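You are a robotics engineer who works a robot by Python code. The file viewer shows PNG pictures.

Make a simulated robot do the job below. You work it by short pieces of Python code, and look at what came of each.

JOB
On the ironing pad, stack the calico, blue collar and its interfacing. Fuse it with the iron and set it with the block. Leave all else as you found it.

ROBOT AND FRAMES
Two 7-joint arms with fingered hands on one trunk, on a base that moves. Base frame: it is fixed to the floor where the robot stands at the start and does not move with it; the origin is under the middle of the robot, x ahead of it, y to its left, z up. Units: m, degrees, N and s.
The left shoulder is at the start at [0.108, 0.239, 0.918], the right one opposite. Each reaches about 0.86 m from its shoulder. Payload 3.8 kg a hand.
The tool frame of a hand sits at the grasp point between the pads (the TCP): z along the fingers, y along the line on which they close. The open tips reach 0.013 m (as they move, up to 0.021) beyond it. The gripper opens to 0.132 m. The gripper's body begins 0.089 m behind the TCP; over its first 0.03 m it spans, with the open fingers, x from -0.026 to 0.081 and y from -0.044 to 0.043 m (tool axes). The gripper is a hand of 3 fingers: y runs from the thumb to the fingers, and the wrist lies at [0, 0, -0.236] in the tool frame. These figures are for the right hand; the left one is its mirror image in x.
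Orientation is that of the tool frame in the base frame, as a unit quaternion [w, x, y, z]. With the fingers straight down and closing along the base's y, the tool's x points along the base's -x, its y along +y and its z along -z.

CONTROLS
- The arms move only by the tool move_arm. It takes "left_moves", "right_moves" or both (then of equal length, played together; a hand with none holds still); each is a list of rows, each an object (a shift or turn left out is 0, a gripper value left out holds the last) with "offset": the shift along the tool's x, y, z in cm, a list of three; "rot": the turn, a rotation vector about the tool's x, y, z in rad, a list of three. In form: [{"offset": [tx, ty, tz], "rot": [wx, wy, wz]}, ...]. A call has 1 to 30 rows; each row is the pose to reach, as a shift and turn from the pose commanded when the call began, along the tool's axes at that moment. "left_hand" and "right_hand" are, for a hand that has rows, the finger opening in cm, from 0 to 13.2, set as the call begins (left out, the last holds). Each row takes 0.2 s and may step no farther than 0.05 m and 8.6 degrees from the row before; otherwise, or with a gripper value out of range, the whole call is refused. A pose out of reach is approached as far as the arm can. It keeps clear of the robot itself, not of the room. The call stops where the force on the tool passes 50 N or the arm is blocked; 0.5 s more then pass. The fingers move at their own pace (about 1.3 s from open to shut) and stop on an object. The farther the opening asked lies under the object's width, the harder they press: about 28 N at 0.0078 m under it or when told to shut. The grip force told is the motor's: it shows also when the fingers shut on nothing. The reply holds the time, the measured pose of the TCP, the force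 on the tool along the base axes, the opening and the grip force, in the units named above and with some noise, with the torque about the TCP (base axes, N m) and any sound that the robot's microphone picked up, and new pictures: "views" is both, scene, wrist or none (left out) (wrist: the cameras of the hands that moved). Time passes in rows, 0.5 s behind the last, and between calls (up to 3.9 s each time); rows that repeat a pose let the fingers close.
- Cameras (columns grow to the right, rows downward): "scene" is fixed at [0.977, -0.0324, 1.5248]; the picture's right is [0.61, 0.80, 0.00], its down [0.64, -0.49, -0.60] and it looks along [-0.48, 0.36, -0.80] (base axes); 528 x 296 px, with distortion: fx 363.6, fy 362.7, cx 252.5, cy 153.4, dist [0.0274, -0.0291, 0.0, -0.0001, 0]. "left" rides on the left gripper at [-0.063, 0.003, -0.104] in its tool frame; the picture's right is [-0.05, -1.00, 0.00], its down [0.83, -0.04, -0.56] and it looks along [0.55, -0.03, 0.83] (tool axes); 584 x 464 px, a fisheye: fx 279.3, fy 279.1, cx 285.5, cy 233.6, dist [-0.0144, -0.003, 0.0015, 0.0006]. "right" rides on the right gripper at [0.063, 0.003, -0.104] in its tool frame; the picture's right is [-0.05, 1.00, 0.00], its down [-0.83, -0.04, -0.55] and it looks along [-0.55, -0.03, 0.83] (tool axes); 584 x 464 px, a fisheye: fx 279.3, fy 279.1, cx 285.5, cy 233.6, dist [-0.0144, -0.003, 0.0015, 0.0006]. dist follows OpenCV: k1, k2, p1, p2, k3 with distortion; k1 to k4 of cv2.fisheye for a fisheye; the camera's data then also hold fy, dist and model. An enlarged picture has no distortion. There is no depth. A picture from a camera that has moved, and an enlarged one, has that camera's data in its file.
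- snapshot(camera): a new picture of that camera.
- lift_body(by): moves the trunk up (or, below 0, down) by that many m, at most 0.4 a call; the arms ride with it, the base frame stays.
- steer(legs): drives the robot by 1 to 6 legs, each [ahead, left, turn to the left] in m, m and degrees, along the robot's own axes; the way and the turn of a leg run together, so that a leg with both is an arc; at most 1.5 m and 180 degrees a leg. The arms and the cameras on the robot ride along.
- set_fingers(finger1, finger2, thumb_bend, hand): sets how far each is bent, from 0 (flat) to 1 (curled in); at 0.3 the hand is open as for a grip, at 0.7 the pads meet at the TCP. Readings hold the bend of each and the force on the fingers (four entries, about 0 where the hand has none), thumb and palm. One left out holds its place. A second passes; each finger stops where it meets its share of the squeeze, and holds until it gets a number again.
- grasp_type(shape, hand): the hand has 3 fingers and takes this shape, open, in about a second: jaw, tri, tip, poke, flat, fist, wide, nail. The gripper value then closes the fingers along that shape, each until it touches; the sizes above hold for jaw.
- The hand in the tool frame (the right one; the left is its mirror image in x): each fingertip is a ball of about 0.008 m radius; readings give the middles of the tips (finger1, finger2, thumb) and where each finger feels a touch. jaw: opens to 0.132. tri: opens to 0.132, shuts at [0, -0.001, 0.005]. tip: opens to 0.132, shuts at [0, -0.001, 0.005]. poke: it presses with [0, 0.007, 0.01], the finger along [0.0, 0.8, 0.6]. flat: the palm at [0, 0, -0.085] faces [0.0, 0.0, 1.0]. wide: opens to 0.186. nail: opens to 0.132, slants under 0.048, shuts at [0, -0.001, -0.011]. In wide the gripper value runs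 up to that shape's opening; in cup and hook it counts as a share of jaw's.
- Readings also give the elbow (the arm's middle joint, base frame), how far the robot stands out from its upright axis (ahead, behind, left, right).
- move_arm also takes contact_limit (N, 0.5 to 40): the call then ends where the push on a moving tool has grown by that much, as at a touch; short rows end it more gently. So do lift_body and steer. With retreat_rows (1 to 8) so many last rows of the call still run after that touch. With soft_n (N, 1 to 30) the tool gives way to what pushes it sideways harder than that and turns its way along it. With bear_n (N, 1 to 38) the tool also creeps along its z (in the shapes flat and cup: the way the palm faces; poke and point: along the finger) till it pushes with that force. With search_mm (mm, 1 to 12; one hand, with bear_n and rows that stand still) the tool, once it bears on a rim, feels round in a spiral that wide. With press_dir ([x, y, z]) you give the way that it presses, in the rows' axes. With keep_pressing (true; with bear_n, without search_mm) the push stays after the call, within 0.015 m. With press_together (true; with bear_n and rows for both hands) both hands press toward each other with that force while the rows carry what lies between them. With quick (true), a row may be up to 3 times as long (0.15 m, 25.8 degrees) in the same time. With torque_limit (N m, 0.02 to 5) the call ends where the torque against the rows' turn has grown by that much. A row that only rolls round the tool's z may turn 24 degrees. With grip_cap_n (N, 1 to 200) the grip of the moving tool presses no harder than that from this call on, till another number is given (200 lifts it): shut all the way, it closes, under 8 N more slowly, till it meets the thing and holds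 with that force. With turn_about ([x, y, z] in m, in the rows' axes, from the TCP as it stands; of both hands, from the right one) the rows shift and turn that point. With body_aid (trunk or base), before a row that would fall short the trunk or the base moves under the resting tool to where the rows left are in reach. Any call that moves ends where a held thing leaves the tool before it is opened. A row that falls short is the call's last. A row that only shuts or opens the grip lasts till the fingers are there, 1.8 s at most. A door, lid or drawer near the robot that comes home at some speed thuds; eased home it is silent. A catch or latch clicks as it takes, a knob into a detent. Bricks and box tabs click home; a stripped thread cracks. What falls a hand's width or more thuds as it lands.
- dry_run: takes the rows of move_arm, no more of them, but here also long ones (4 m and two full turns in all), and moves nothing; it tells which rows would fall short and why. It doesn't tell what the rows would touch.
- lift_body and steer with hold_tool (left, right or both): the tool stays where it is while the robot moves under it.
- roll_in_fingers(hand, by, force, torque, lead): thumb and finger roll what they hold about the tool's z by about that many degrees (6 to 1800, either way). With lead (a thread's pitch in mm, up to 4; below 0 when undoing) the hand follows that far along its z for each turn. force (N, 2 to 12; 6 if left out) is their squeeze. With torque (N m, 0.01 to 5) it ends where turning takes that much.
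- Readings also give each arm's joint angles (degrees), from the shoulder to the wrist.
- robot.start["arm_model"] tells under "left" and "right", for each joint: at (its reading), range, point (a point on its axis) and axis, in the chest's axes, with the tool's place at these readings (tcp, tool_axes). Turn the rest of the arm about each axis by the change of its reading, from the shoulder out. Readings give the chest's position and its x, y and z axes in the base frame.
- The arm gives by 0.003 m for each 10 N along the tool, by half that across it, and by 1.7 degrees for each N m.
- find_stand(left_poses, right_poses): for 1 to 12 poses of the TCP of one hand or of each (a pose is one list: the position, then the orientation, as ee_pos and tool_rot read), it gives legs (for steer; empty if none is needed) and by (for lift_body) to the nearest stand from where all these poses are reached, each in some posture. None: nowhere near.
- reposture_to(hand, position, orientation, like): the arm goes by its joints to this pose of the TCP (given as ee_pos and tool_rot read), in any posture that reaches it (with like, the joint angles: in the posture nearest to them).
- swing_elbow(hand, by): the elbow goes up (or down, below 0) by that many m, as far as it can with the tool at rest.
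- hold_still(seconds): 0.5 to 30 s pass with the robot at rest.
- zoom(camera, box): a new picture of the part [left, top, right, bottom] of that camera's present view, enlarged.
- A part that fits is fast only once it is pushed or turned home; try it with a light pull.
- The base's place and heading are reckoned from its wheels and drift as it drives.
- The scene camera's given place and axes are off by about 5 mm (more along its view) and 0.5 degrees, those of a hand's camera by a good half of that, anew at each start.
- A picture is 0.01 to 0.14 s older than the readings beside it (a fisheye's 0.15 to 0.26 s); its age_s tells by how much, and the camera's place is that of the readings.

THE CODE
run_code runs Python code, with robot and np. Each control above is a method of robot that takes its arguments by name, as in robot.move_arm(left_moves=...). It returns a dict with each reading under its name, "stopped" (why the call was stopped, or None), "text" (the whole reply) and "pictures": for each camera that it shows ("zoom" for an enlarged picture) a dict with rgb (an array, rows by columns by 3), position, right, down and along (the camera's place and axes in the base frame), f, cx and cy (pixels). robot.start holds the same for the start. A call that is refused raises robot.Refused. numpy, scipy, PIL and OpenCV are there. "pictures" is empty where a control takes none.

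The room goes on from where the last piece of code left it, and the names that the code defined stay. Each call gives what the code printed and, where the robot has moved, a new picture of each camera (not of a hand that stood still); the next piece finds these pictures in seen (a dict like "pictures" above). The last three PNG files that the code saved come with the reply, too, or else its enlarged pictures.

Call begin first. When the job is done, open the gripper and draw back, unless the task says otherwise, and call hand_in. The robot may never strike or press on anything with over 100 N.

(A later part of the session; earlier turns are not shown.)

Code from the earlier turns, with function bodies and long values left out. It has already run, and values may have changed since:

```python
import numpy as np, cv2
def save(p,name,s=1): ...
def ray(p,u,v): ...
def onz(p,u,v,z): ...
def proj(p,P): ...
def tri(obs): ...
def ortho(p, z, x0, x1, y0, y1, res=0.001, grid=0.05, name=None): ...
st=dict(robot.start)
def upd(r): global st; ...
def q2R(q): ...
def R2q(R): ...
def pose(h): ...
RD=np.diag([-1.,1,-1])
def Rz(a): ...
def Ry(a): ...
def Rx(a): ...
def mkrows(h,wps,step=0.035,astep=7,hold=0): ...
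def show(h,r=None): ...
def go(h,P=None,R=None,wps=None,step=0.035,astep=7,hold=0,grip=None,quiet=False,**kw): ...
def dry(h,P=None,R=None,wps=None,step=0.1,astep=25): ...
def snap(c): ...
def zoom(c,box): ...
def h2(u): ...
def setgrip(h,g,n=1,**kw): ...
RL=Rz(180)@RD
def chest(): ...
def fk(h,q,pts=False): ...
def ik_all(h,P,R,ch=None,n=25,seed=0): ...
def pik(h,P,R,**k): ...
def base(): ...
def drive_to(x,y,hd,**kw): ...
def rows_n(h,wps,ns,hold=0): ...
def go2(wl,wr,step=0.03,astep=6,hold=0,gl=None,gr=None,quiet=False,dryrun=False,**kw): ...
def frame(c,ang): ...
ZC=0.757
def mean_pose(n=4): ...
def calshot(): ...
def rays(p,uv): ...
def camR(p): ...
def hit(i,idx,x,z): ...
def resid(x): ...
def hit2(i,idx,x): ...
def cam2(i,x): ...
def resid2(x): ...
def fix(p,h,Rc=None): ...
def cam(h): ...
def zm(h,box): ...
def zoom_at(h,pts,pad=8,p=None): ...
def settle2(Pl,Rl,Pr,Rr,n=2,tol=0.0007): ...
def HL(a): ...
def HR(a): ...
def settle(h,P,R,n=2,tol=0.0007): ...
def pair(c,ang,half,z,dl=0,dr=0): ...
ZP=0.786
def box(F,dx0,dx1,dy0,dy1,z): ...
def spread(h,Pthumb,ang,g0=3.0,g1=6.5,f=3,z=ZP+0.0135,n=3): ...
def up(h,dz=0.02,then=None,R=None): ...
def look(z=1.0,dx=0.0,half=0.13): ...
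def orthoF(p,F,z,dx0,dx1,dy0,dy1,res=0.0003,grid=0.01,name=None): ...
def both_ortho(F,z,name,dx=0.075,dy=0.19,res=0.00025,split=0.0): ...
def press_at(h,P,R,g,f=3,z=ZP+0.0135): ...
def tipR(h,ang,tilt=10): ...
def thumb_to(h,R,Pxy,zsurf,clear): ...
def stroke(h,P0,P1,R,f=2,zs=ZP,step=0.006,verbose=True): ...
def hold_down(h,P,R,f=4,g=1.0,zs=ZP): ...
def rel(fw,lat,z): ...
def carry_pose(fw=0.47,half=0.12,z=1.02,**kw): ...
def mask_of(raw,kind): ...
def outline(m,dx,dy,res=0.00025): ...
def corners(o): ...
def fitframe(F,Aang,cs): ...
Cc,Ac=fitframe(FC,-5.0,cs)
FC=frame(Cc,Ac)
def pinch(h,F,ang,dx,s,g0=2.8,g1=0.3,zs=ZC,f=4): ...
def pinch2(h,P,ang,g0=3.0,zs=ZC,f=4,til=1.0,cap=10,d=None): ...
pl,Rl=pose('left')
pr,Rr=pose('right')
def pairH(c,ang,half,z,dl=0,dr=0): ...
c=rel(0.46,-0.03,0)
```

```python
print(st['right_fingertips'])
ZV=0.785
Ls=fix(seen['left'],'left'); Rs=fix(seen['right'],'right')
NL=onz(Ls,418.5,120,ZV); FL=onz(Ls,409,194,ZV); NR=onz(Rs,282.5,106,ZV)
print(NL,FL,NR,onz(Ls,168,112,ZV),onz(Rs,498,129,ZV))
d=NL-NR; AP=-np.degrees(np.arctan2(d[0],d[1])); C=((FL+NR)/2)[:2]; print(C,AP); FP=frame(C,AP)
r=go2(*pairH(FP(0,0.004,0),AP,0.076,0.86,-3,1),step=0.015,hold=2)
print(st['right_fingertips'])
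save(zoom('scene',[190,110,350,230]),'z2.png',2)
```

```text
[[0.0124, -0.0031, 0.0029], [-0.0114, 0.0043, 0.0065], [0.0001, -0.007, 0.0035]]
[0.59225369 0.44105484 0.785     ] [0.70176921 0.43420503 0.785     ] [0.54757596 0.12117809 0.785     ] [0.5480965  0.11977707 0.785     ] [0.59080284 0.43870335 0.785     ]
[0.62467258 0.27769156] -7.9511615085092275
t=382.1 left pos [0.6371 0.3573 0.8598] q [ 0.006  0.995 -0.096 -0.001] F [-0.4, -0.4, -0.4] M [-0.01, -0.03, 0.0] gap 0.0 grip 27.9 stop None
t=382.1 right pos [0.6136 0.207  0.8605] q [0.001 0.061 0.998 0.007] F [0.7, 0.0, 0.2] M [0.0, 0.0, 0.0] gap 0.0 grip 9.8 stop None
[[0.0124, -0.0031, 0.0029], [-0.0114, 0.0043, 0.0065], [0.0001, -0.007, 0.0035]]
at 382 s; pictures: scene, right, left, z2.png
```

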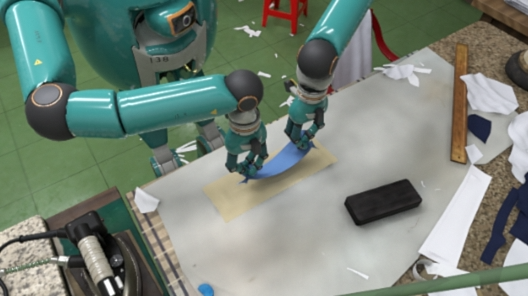

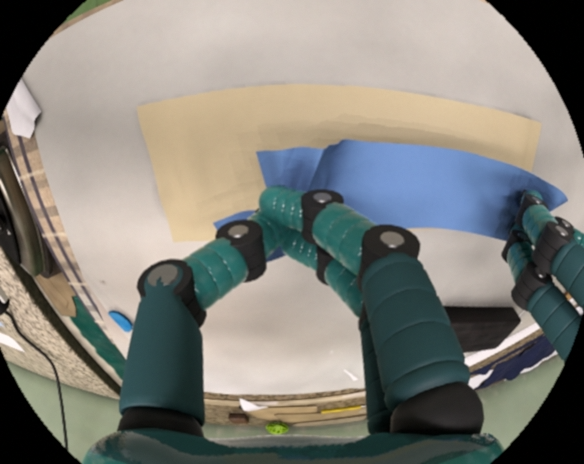

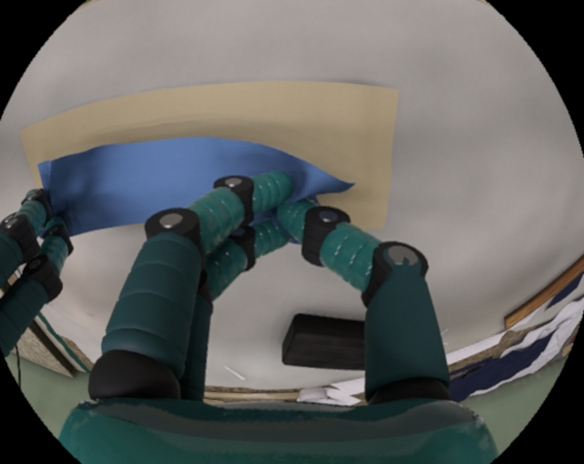

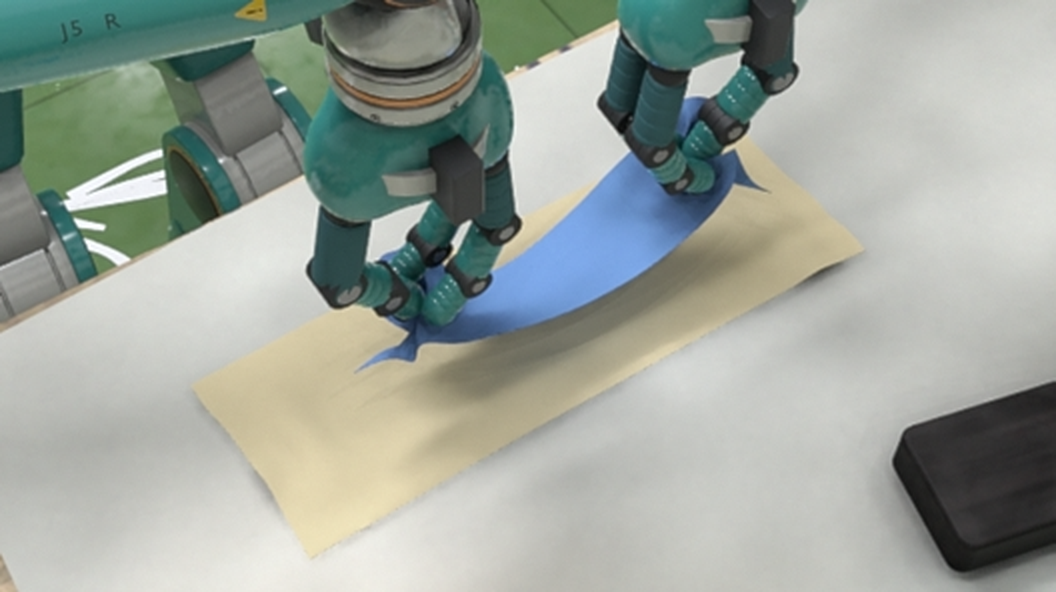

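```python
r=go2(*pairH(FP(0,0.002,0),AP,0.081,0.845,-3,1),step=0.004,quiet=True)
r=go2(*pairH(FP(0,0.002,0),AP,0.082,0.822,-3,1),step=0.005,hold=2)
save(zoom('scene',[190,110,350,230]),'z2.png',2)
zs=zoom('scene',[190,110,350,230])
_=orthoF(cam('right'),FP,ZV,-0.08,0.08,-0.19,0.19,0.0003,name='o1.png'); _=orthoF(cam('left'),FP,ZV,-0.08,0.08,-0.19,0.19,0.0003,name='o2.png')
```

```text
t=389.1 left pos [0.6355 0.3607 0.8212] q [ 0.006  0.995 -0.096 -0.001] F [-0.3, 0.6, -0.1] M [-0.01, -0.01, -0.03] gap 0.0 grip 27.9 stop None
t=389.1 right pos [0.6123 0.1977 0.8235] q [-0.001  0.061  0.998  0.004] F [0.4, 0.2, 0.1] M [0.02, -0.01, 0.0] gap 0.0 grip 9.9 stop None
at 391 s; pictures: scene, right, left, z2.png, o1.png, o2.png
```

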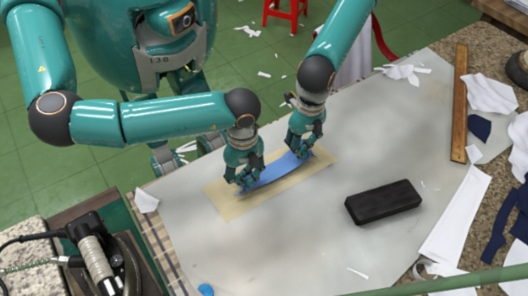

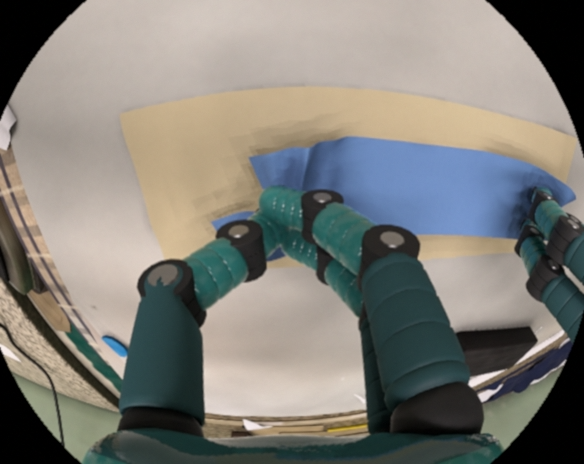

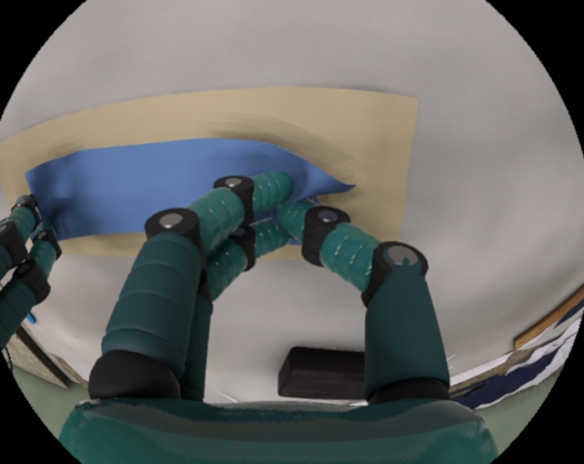

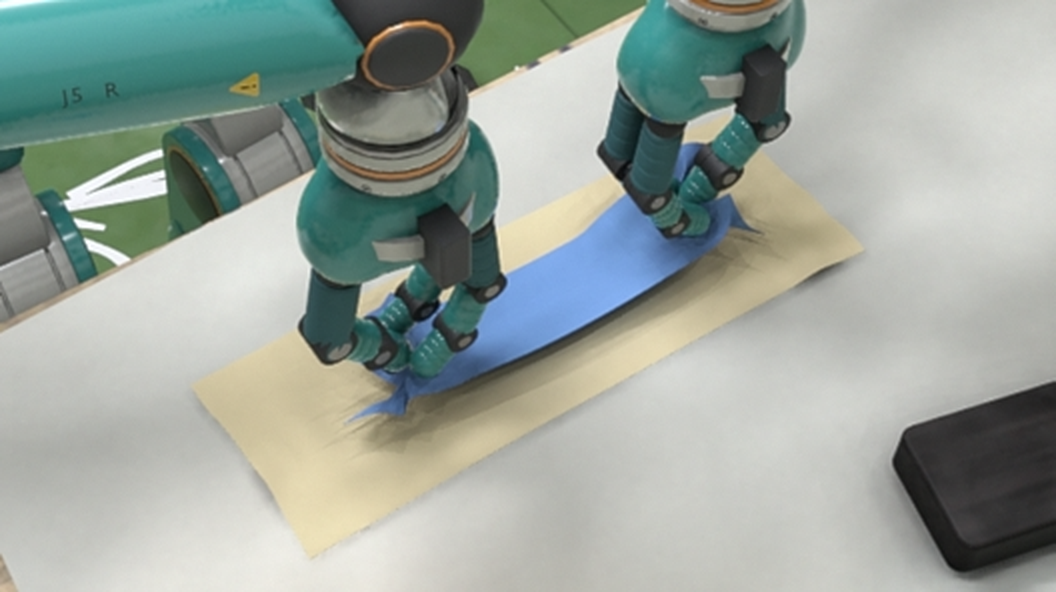

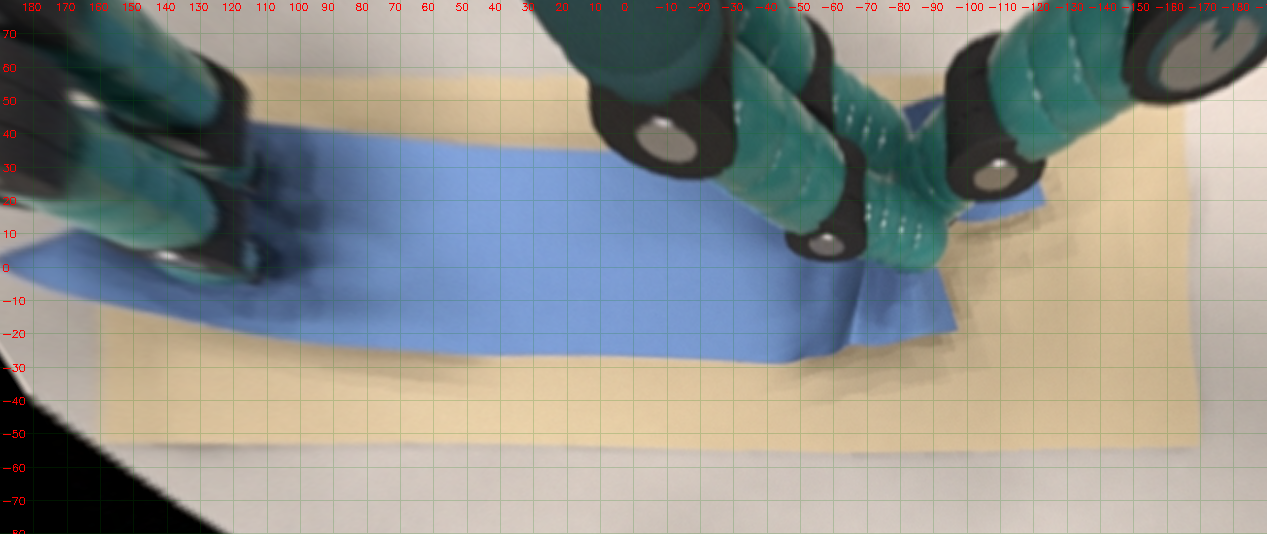

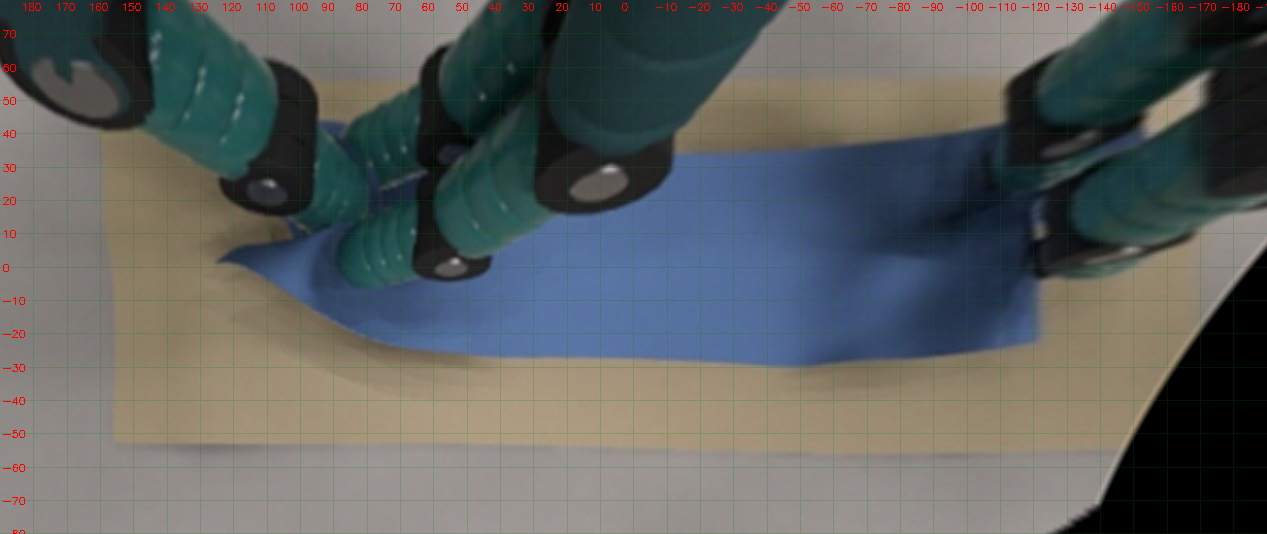

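```python
r=go2(*pairH(FP(-0.002,-0.001,0),AP,0.082,0.83,-3,1),step=0.004,quiet=True)
r=go2(*pairH(FP(-0.003,-0.005,0),AP,0.083,0.826,-3,1),step=0.003,quiet=True)
r=go2(*pairH(FP(-0.003,-0.005,0),AP,0.085,0.805,-3,1),step=0.003,hold=1)
save(zoom('scene',[190,110,350,230]),'z1.png',2)
rows=[{'offset':[0,-0.9,0]}]+[{'offset':[0,-1.8,0]}]*3
r=upd(robot.move_arm(left_moves=rows,right_moves=rows,left_hand=3.2,right_hand=3.2,grip_cap_n=200)); show('left',r); show('right')
pl,Rl=pose('left'); pr,Rr=pose('right')
go2([(pl+[0,0,0.04],Rl)],[(pr+[0,0,0.04],Rr)],step=0.008,quiet=True)
look(0.98,0.02,0.11)
_=both_ortho(FP,ZV,'o1.png')
save(zoom('scene',[190,120,350,240]),'z2.png',2)
```

```text
t=397.0 left pos [0.6327 0.3572 0.8053] q [ 0.007  0.995 -0.096 -0.002] F [0.2, -0.2, -0.1] M [0.01, -0.01, -0.02] gap 0.0 grip 28.1 stop None
t=397.0 right pos [0.609  0.1886 0.8043] q [-0.001  0.06   0.998  0.004] F [0.1, 1.0, 0.6] M [-0.02, 0.04, -0.02] gap 0.0 grip 10.2 stop None
t=398.1 left pos [0.6362 0.3753 0.8037] q [ 0.004  0.996 -0.092  0.002] F [-0.6, -0.6, -0.4] M [-0.03, -0.03, 0.0] gap 0.0332 grip 0.0 stop None
t=398.1 right pos [0.6072 0.1709 0.8032] q [-0.001  0.06   0.998  0.004] F [0.1, 0.0, 0.0] M [-0.01, -0.01, 0.02] gap 0.0321 grip 0.1 stop None
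at 402 s; pictures: scene, right, left, z1.png, o1.png, z2.png
```

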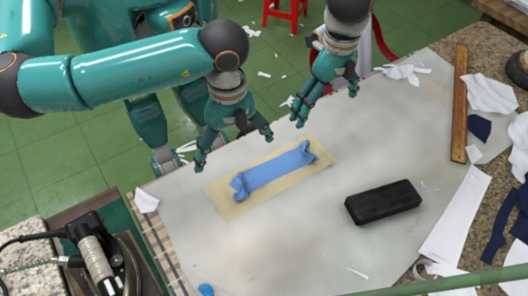

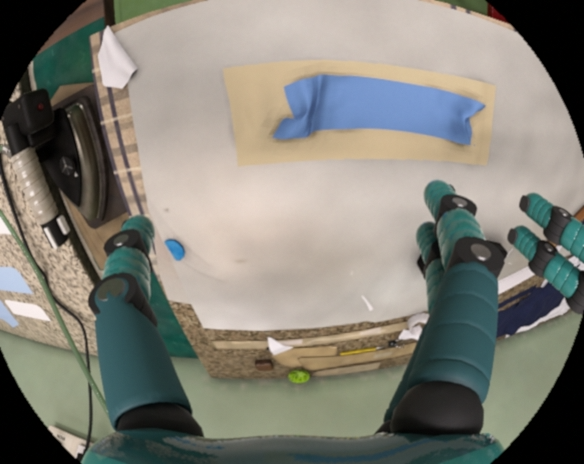

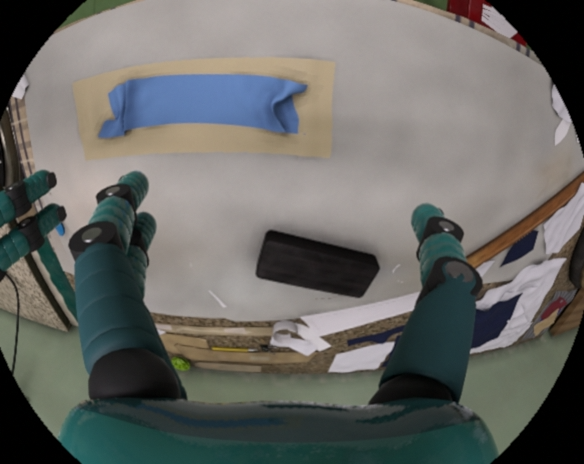

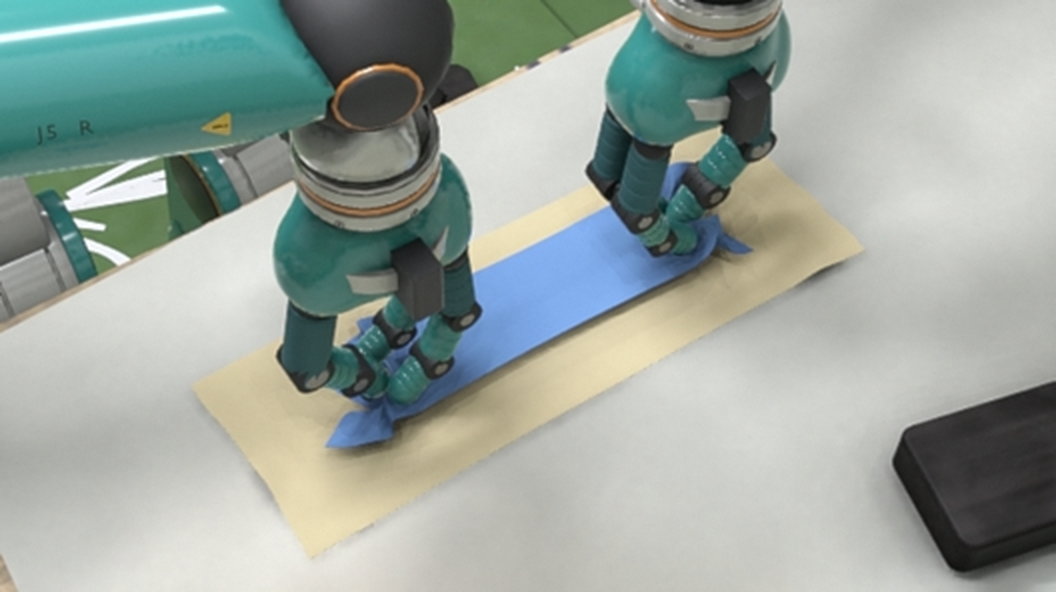

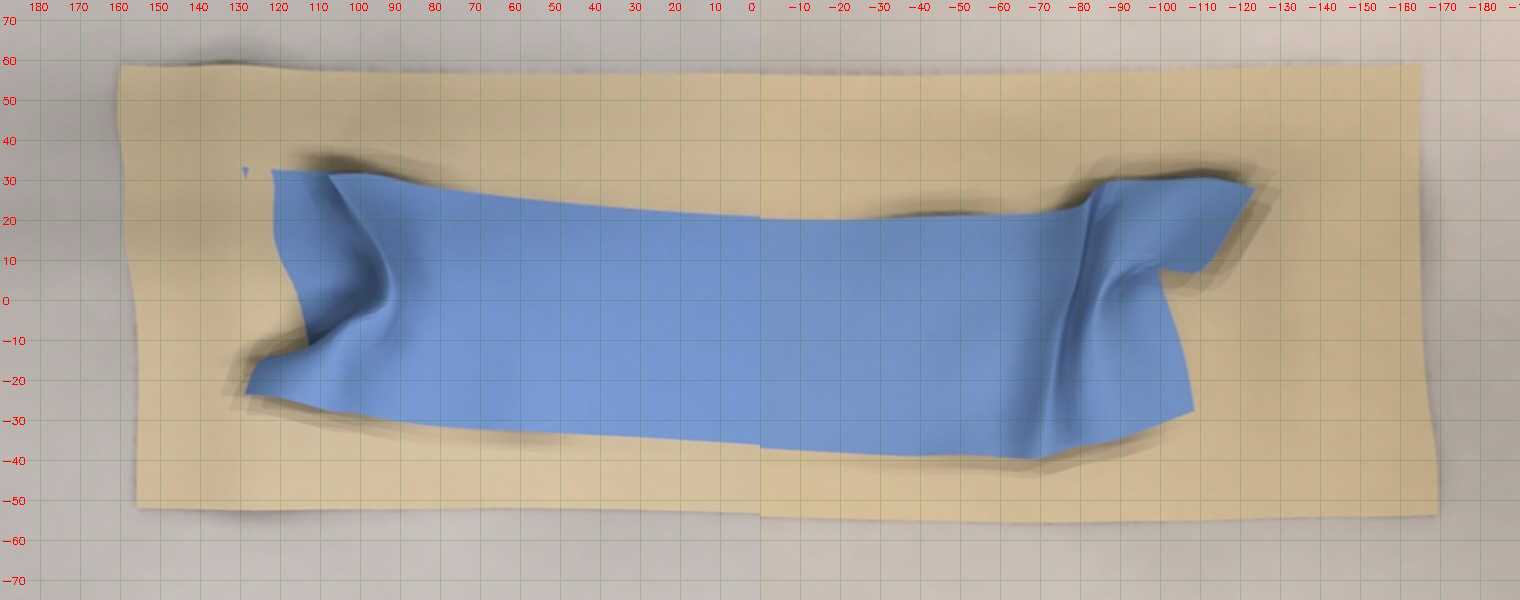

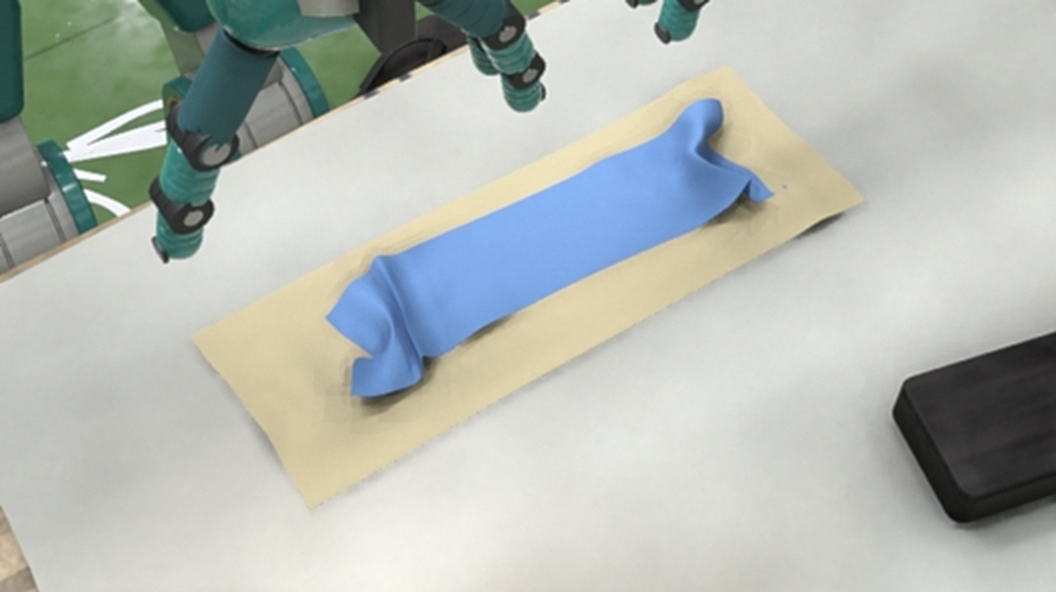

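```python
ZS=ZP+0.001
go2([(FP(0,0.12,0.87),tipR('left',AP))],[(FP(-0.008,-0.04,0.87),HR(AP))],gl=2,gr=1.0,hold=3,quiet=True)
hold_down('right',FP(-0.008,-0.04,0),Rz(AP)@RD,f=6,zs=ZS)
go('left',FP(0.008,0.12,0.85),tipR('left',AP),quiet=True)
stroke('left',FP(0.008,0.108,0),FP(0.008,0.148,0),tipR('left',AP),f=2,zs=ZS)
go('left',FP(0.02,0.14,0.92),HL(AP),quiet=True,hold=2,grip=6)
zl=zoom_at('left',box(FP,-0.07,0.07,0.0,0.18,ZV),pad=4); _=orthoF(zl,FP,ZV,-0.07,0.07,-0.02,0.18,0.0002,name='o1.png')
save(zoom('scene',[270,120,350,180]),'z2.png',2)
```

```text
t=408.0 right pos [0.6111 0.2397 0.8004] q [0.    0.07  0.998 0.   ] F [-1.3, -0.1, 5.7] M [-0.09, 0.04, 0.0] gap 0.0103 grip 0.0 stop None
t=412.6 left pos [0.6456 0.3647 0.8033] q [ 0.087  0.994 -0.068 -0.006] F [0.4, 0.0, 2.0] M [0.05, -0.02, -0.04] gap 0.0196 grip 0.2 stop None
t=414.5 left pos [0.6502 0.4044 0.8033] q [ 0.086  0.994 -0.066 -0.005] F [0.0, -1.1, 3.7] M [0.03, 0.0, 0.03] gap 0.0183 grip 0.0 stop None
at 417 s; pictures: scene, right, left, o1.png, z2.png
```

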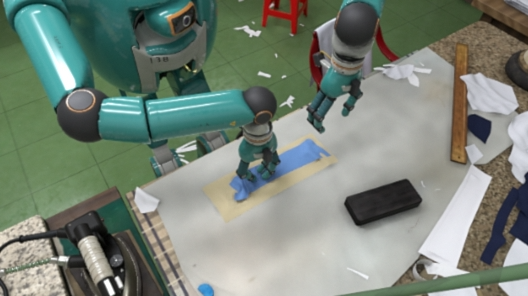

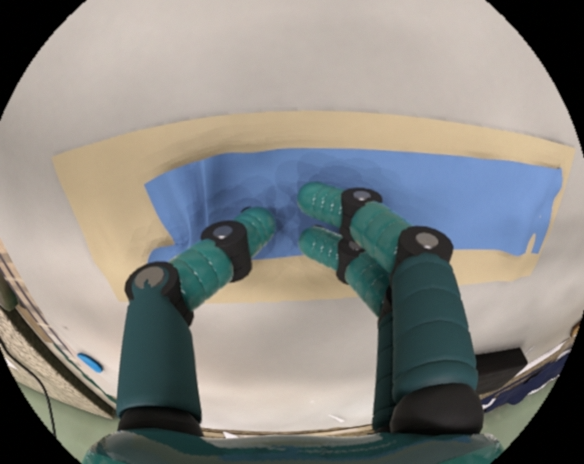

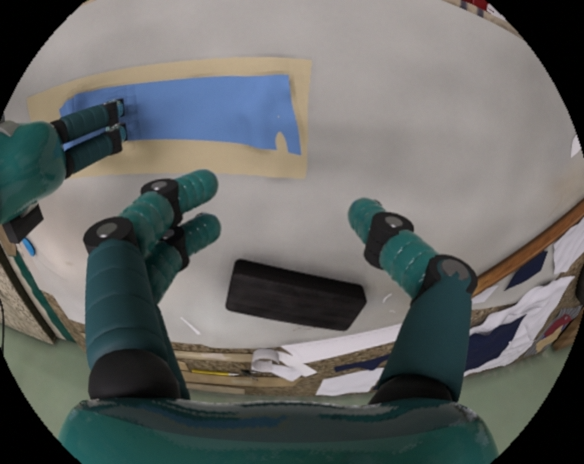

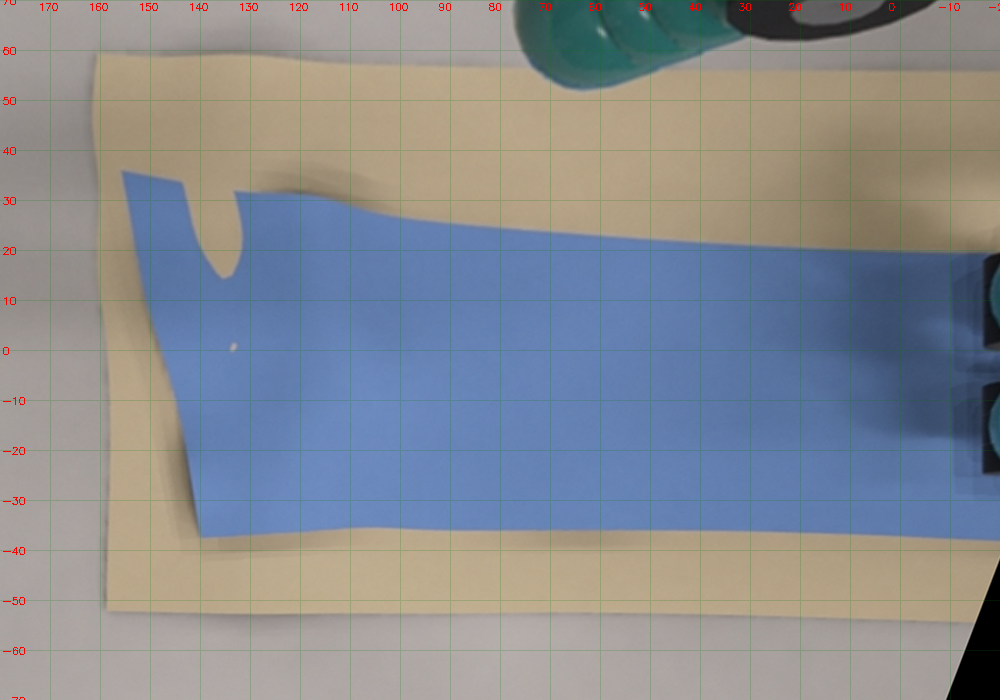

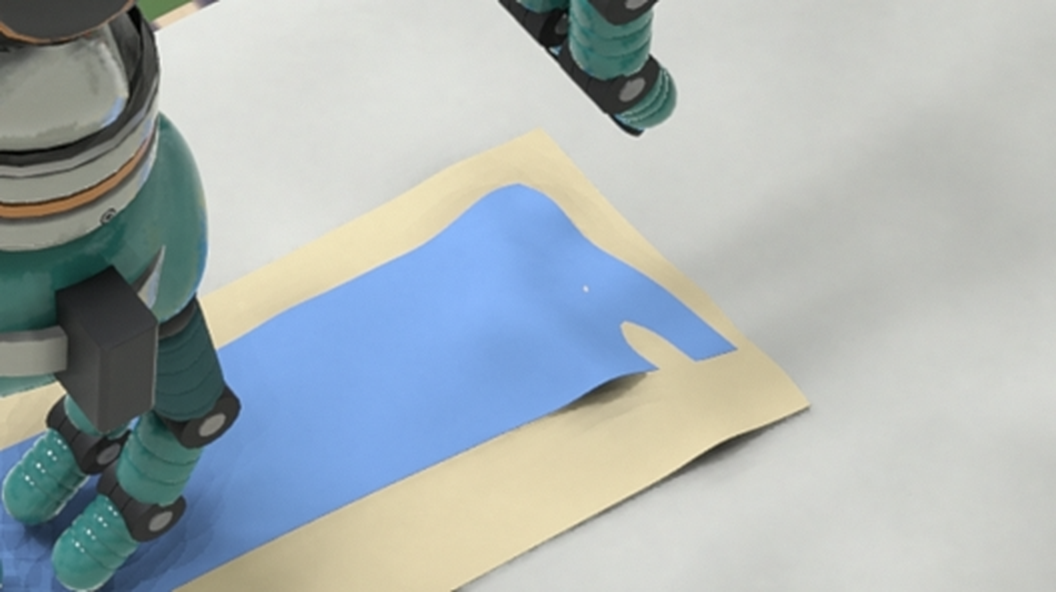

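```python
up('right',0.04)
go2([(FP(-0.007,0.07,0.87),HL(AP))],[(FP(-0.008,-0.10,0.87),tipR('right',AP))],gl=1,gr=2.0,hold=3,quiet=True)
hold_down('left',FP(-0.007,0.07,0),Rz(AP)@RL,f=6,zs=ZS)
stroke('right',FP(-0.008,-0.094,0),FP(-0.007,-0.145,0),tipR('right',AP),f=2,zs=ZS)
up('left',0.04)
look(0.98,0.02,0.11)
_=both_ortho(FP,ZV,'o1.png')
save(zoom('scene',[190,120,350,240]),'z2.png',2)
```

```text
t=425.5 left pos [0.6284 0.3459 0.8008] q [-0.003  0.998 -0.07   0.001] F [0.3, -0.9, 6.7] M [0.0, 0.02, 0.02] gap 0.0092 grip 0.0 stop None
t=429.8 right pos [0.6065 0.2034 0.8031] q [0.008 0.07  0.994 0.088] F [0.3, -1.3, 3.3] M [-0.09, -0.01, -0.01] gap 0.0197 grip 0.0 stop None
t=432.1 right pos [0.6004 0.1549 0.802 ] q [0.007 0.068 0.994 0.09 ] F [0.2, 2.7, 1.2] M [0.05, 0.03, 0.0] gap 0.0202 grip 0.0 stop None
at 437 s; pictures: scene, right, left, o1.png, z2.png
```

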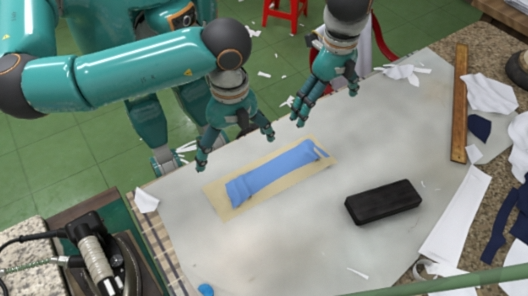

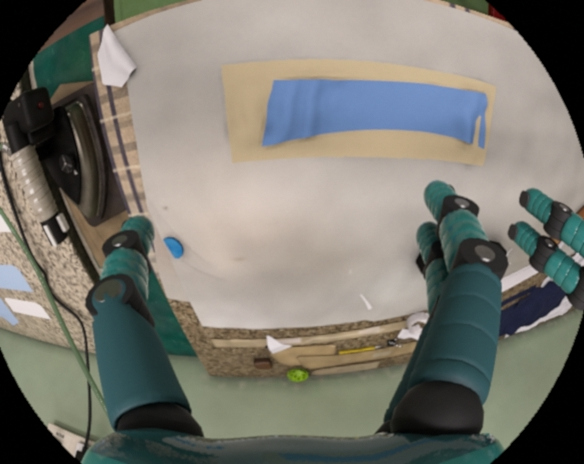

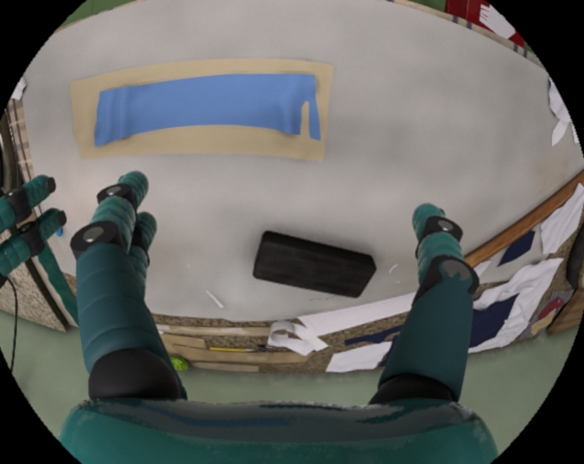

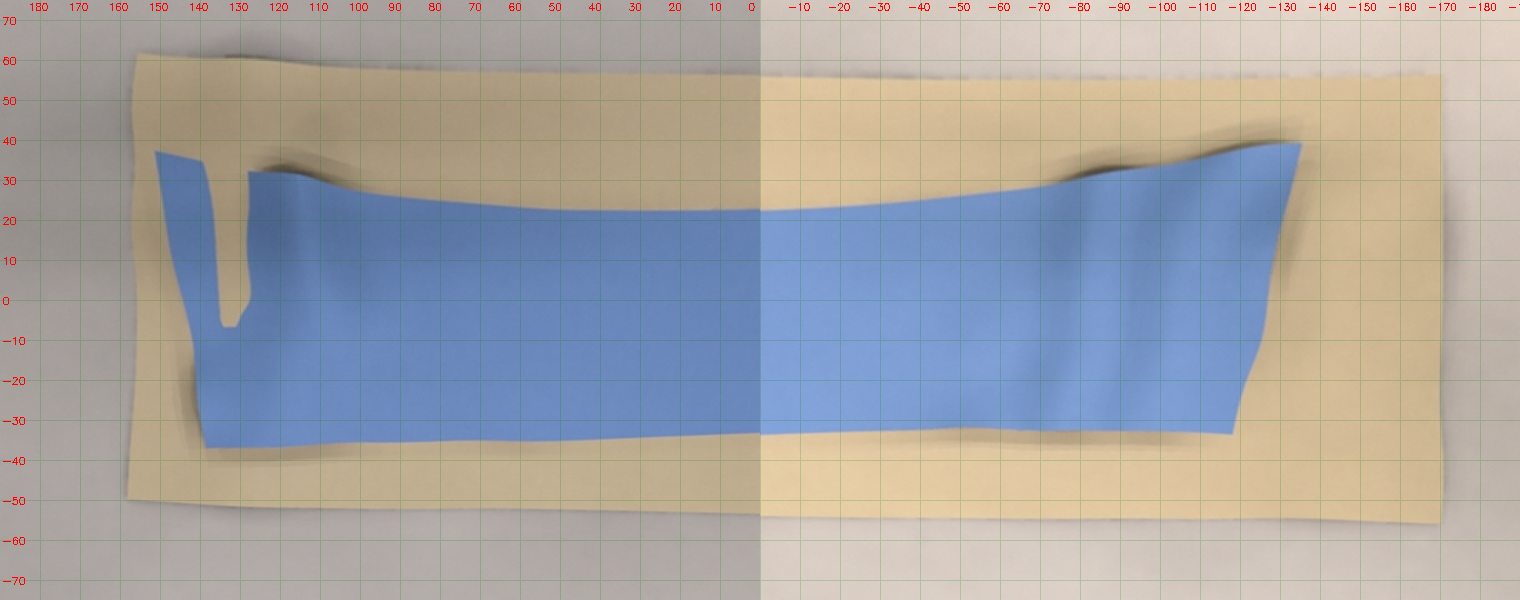

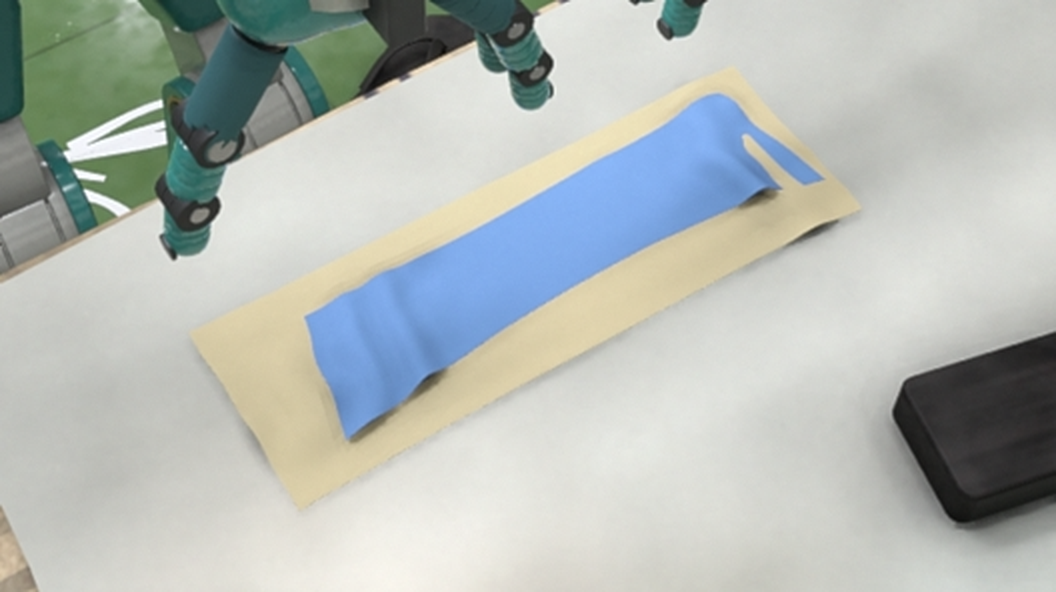

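```python
def thumb_hold(h,P,R,f=5,zs=ZP):
    a=thumb_to(h,R,P,zs,0.006)
    go(h,a+[0,0,0.025],R,quiet=True); go(h,a,R,quiet=True,hold=1,step=0.01); settle(h,a,R,n=1)
    r=upd(robot.move_arm(**{h+'_moves':[{}]*7},bear_n=f,keep_pressing=True,press_dir=[float(v) for v in R.T@np.array([0,0,-1.])])); show(h,r)
go2([(FP(0.047,0.125,0.87),tipR('left',AP,18))],[(FP(0,-0.09,0.87),tipR('right',AP,12))],gl=2,gr=2.0,hold=4,quiet=True)
thumb_hold('left',FP(0.047,0.135,0),tipR('left',AP,18),f=5)
save(zoom('scene',[270,120,350,180]),'z1.png',2)
stroke('right',FP(0.0,-0.112,0),FP(0.0,-0.139,0),tipR('right',AP,12),f=2,zs=ZS,step=0.004)
up('left',0.04)
look(0.98,0.02,0.11)
_=both_ortho(FP,ZV,'o1.png')
save(zoom('scene',[190,120,350,240]),'z2.png',2)
```

```text
t=442.8 left pos [0.6864 0.3858 0.8046] q [ 0.152  0.986 -0.07  -0.009] F [-1.1, 1.9, 5.9] M [0.15, 0.04, 0.04] gap 0.0195 grip 0.1 stop None
t=447.6 right pos [0.6109 0.184  0.8046] q [0.006 0.067 0.993 0.102] F [0.6, 0.0, 1.5] M [0.0, -0.02, -0.01] gap 0.0208 grip 0.2 stop None
t=449.5 right pos [0.6085 0.1582 0.8036] q [0.006 0.067 0.992 0.103] F [0.1, 2.2, 1.5] M [-0.02, -0.01, -0.01] gap 0.0199 grip 0.0 stop None
at 454 s; pictures: scene, z1.png, o1.png, z2.png
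```

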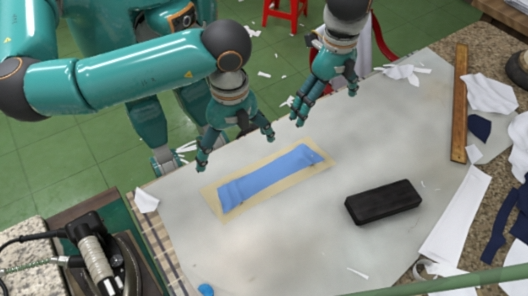

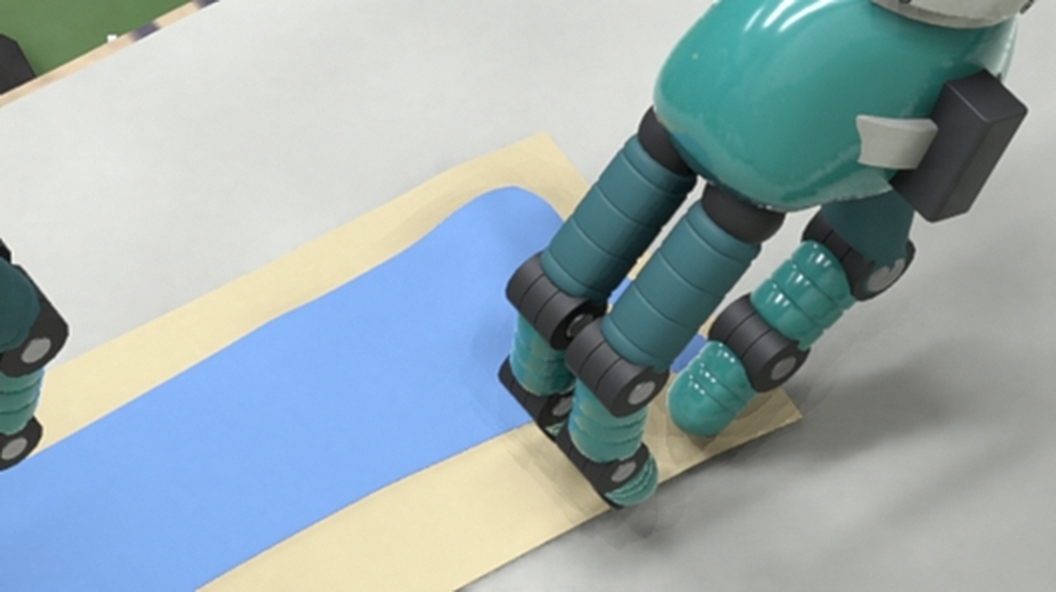

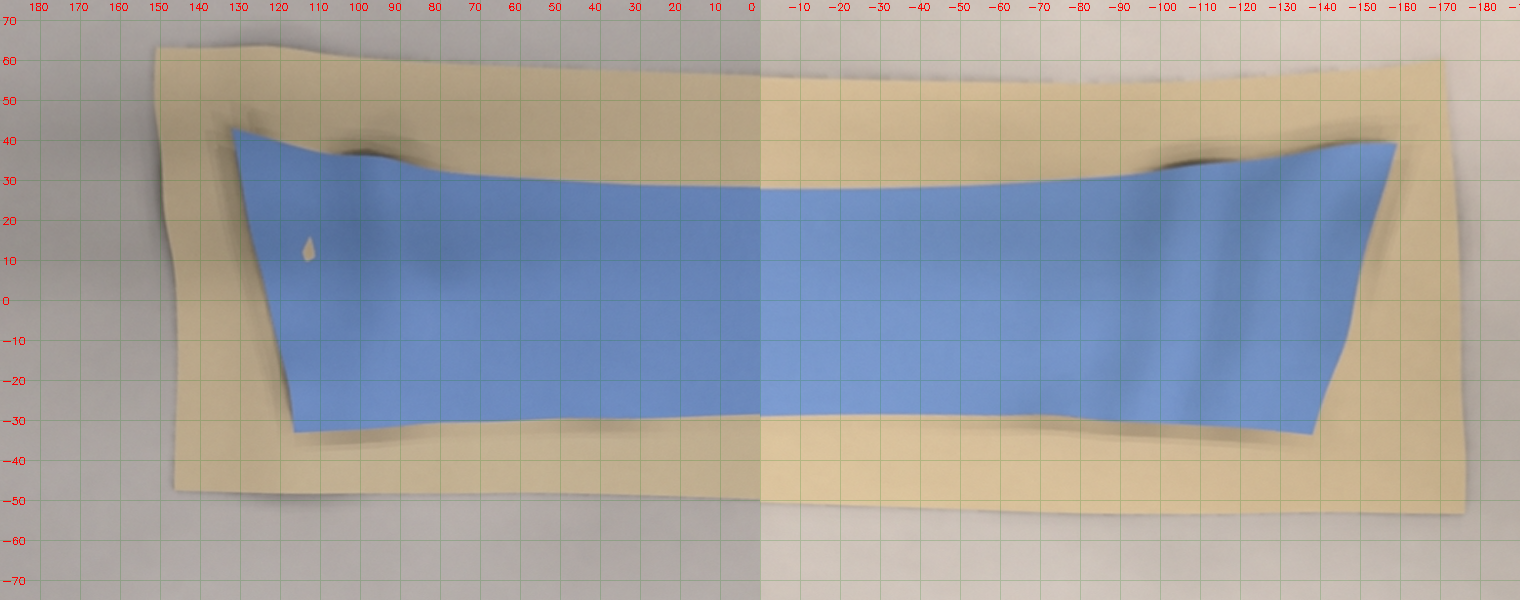

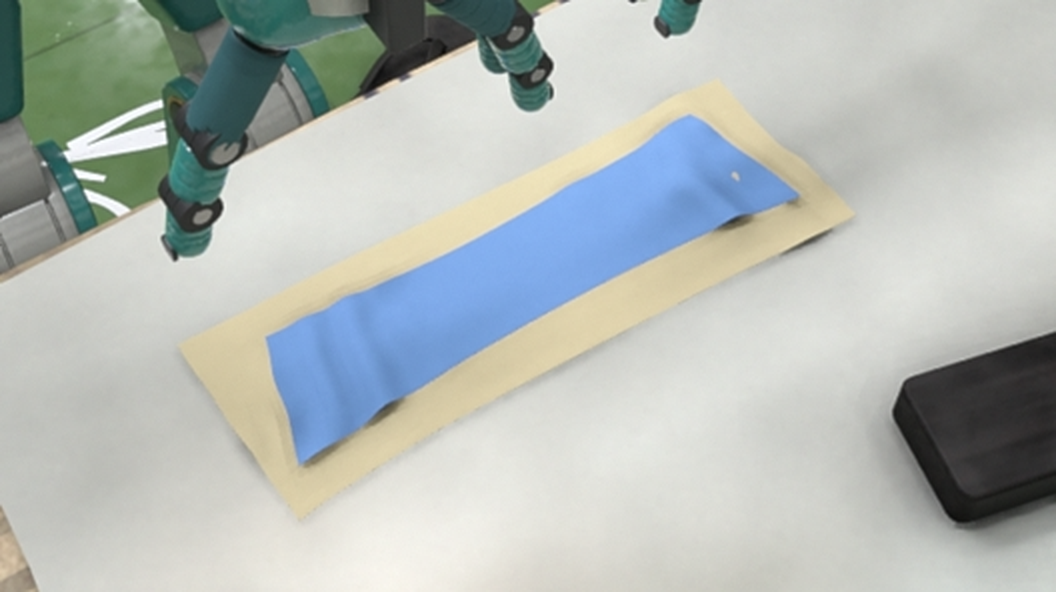

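```python
carry_pose(0.44,0.16,1.04)
r=upd(robot.steer(legs=[[0.07,-0.04,0]])); print(st['robot x, y, heading'],st['stopped'],st['stands out'])
AB=base()[2]
VI=[]
for P,R in [([0.50,-0.02,1.02],Rz(AB)@Rx(-15)@RD),([0.52,-0.13,1.02],Rz(AB)@RD),([0.60,-0.10,1.04],Rz(AB)@Ry(15)@RD)]:
    dry('right',P,R)
```

```text
[0.1822, 0.2257, -6.3] None [0.485, 0.28, 0.49, 0.497]
every row is in reach
right fingertips at the last pose, as now bent (base frame): [[0.495, 0.051, 0.996], [0.519, 0.049, 0.996], [0.491, -0.091, 1.035]]
every row is in reach
right fingertips at the last pose, as now bent (base frame): [[0.515, -0.055, 1.015], [0.539, -0.058, 1.015], [0.511, -0.203, 1.016]]
every row is in reach
right fingertips at the last pose, as now bent (base frame): [[0.594, -0.025, 1.038], [0.617, -0.027, 1.032], [0.59, -0.172, 1.036]]
at 457 s; pictures: scene, right, left
```

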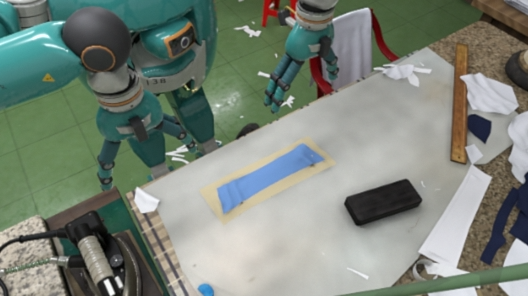

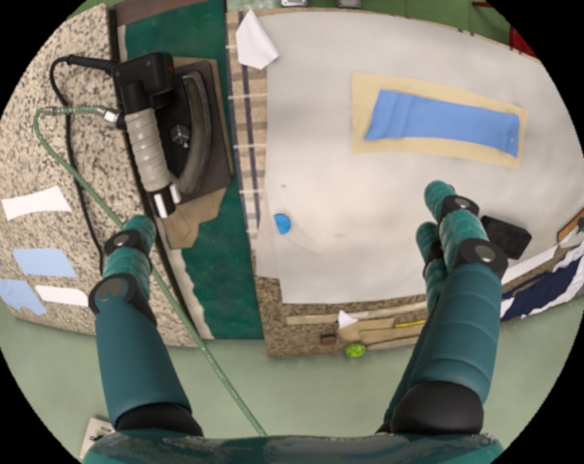

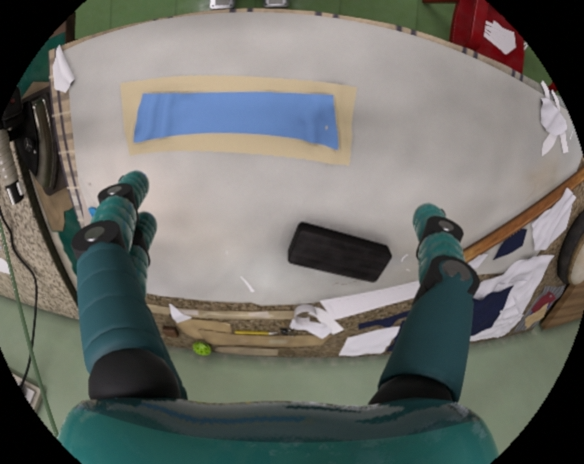

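```python
ibox=[[x,y,z] for x in(0.45,0.72) for y in(-0.2,-0.04) for z in(0.72,0.87)]
VI=[]
VI.append(zoom_at('right',ibox,pad=2)); 
for P,R in [([0.58,-0.125,1.02],Rz(AB)@Ry(8)@RD),([0.58,-0.22,1.02],Rz(AB)@Rx(20)@Ry(8)@RD)]:
    go('right',P,R,quiet=True,hold=2); VI.append(zoom_at('right',ibox,pad=2))
for i,z in enumerate(VI): save(z,'v%d.png'%i,2)
```

```text
at 460 s; pictures: scene, right, v0.png, v1.png, v2.png
```

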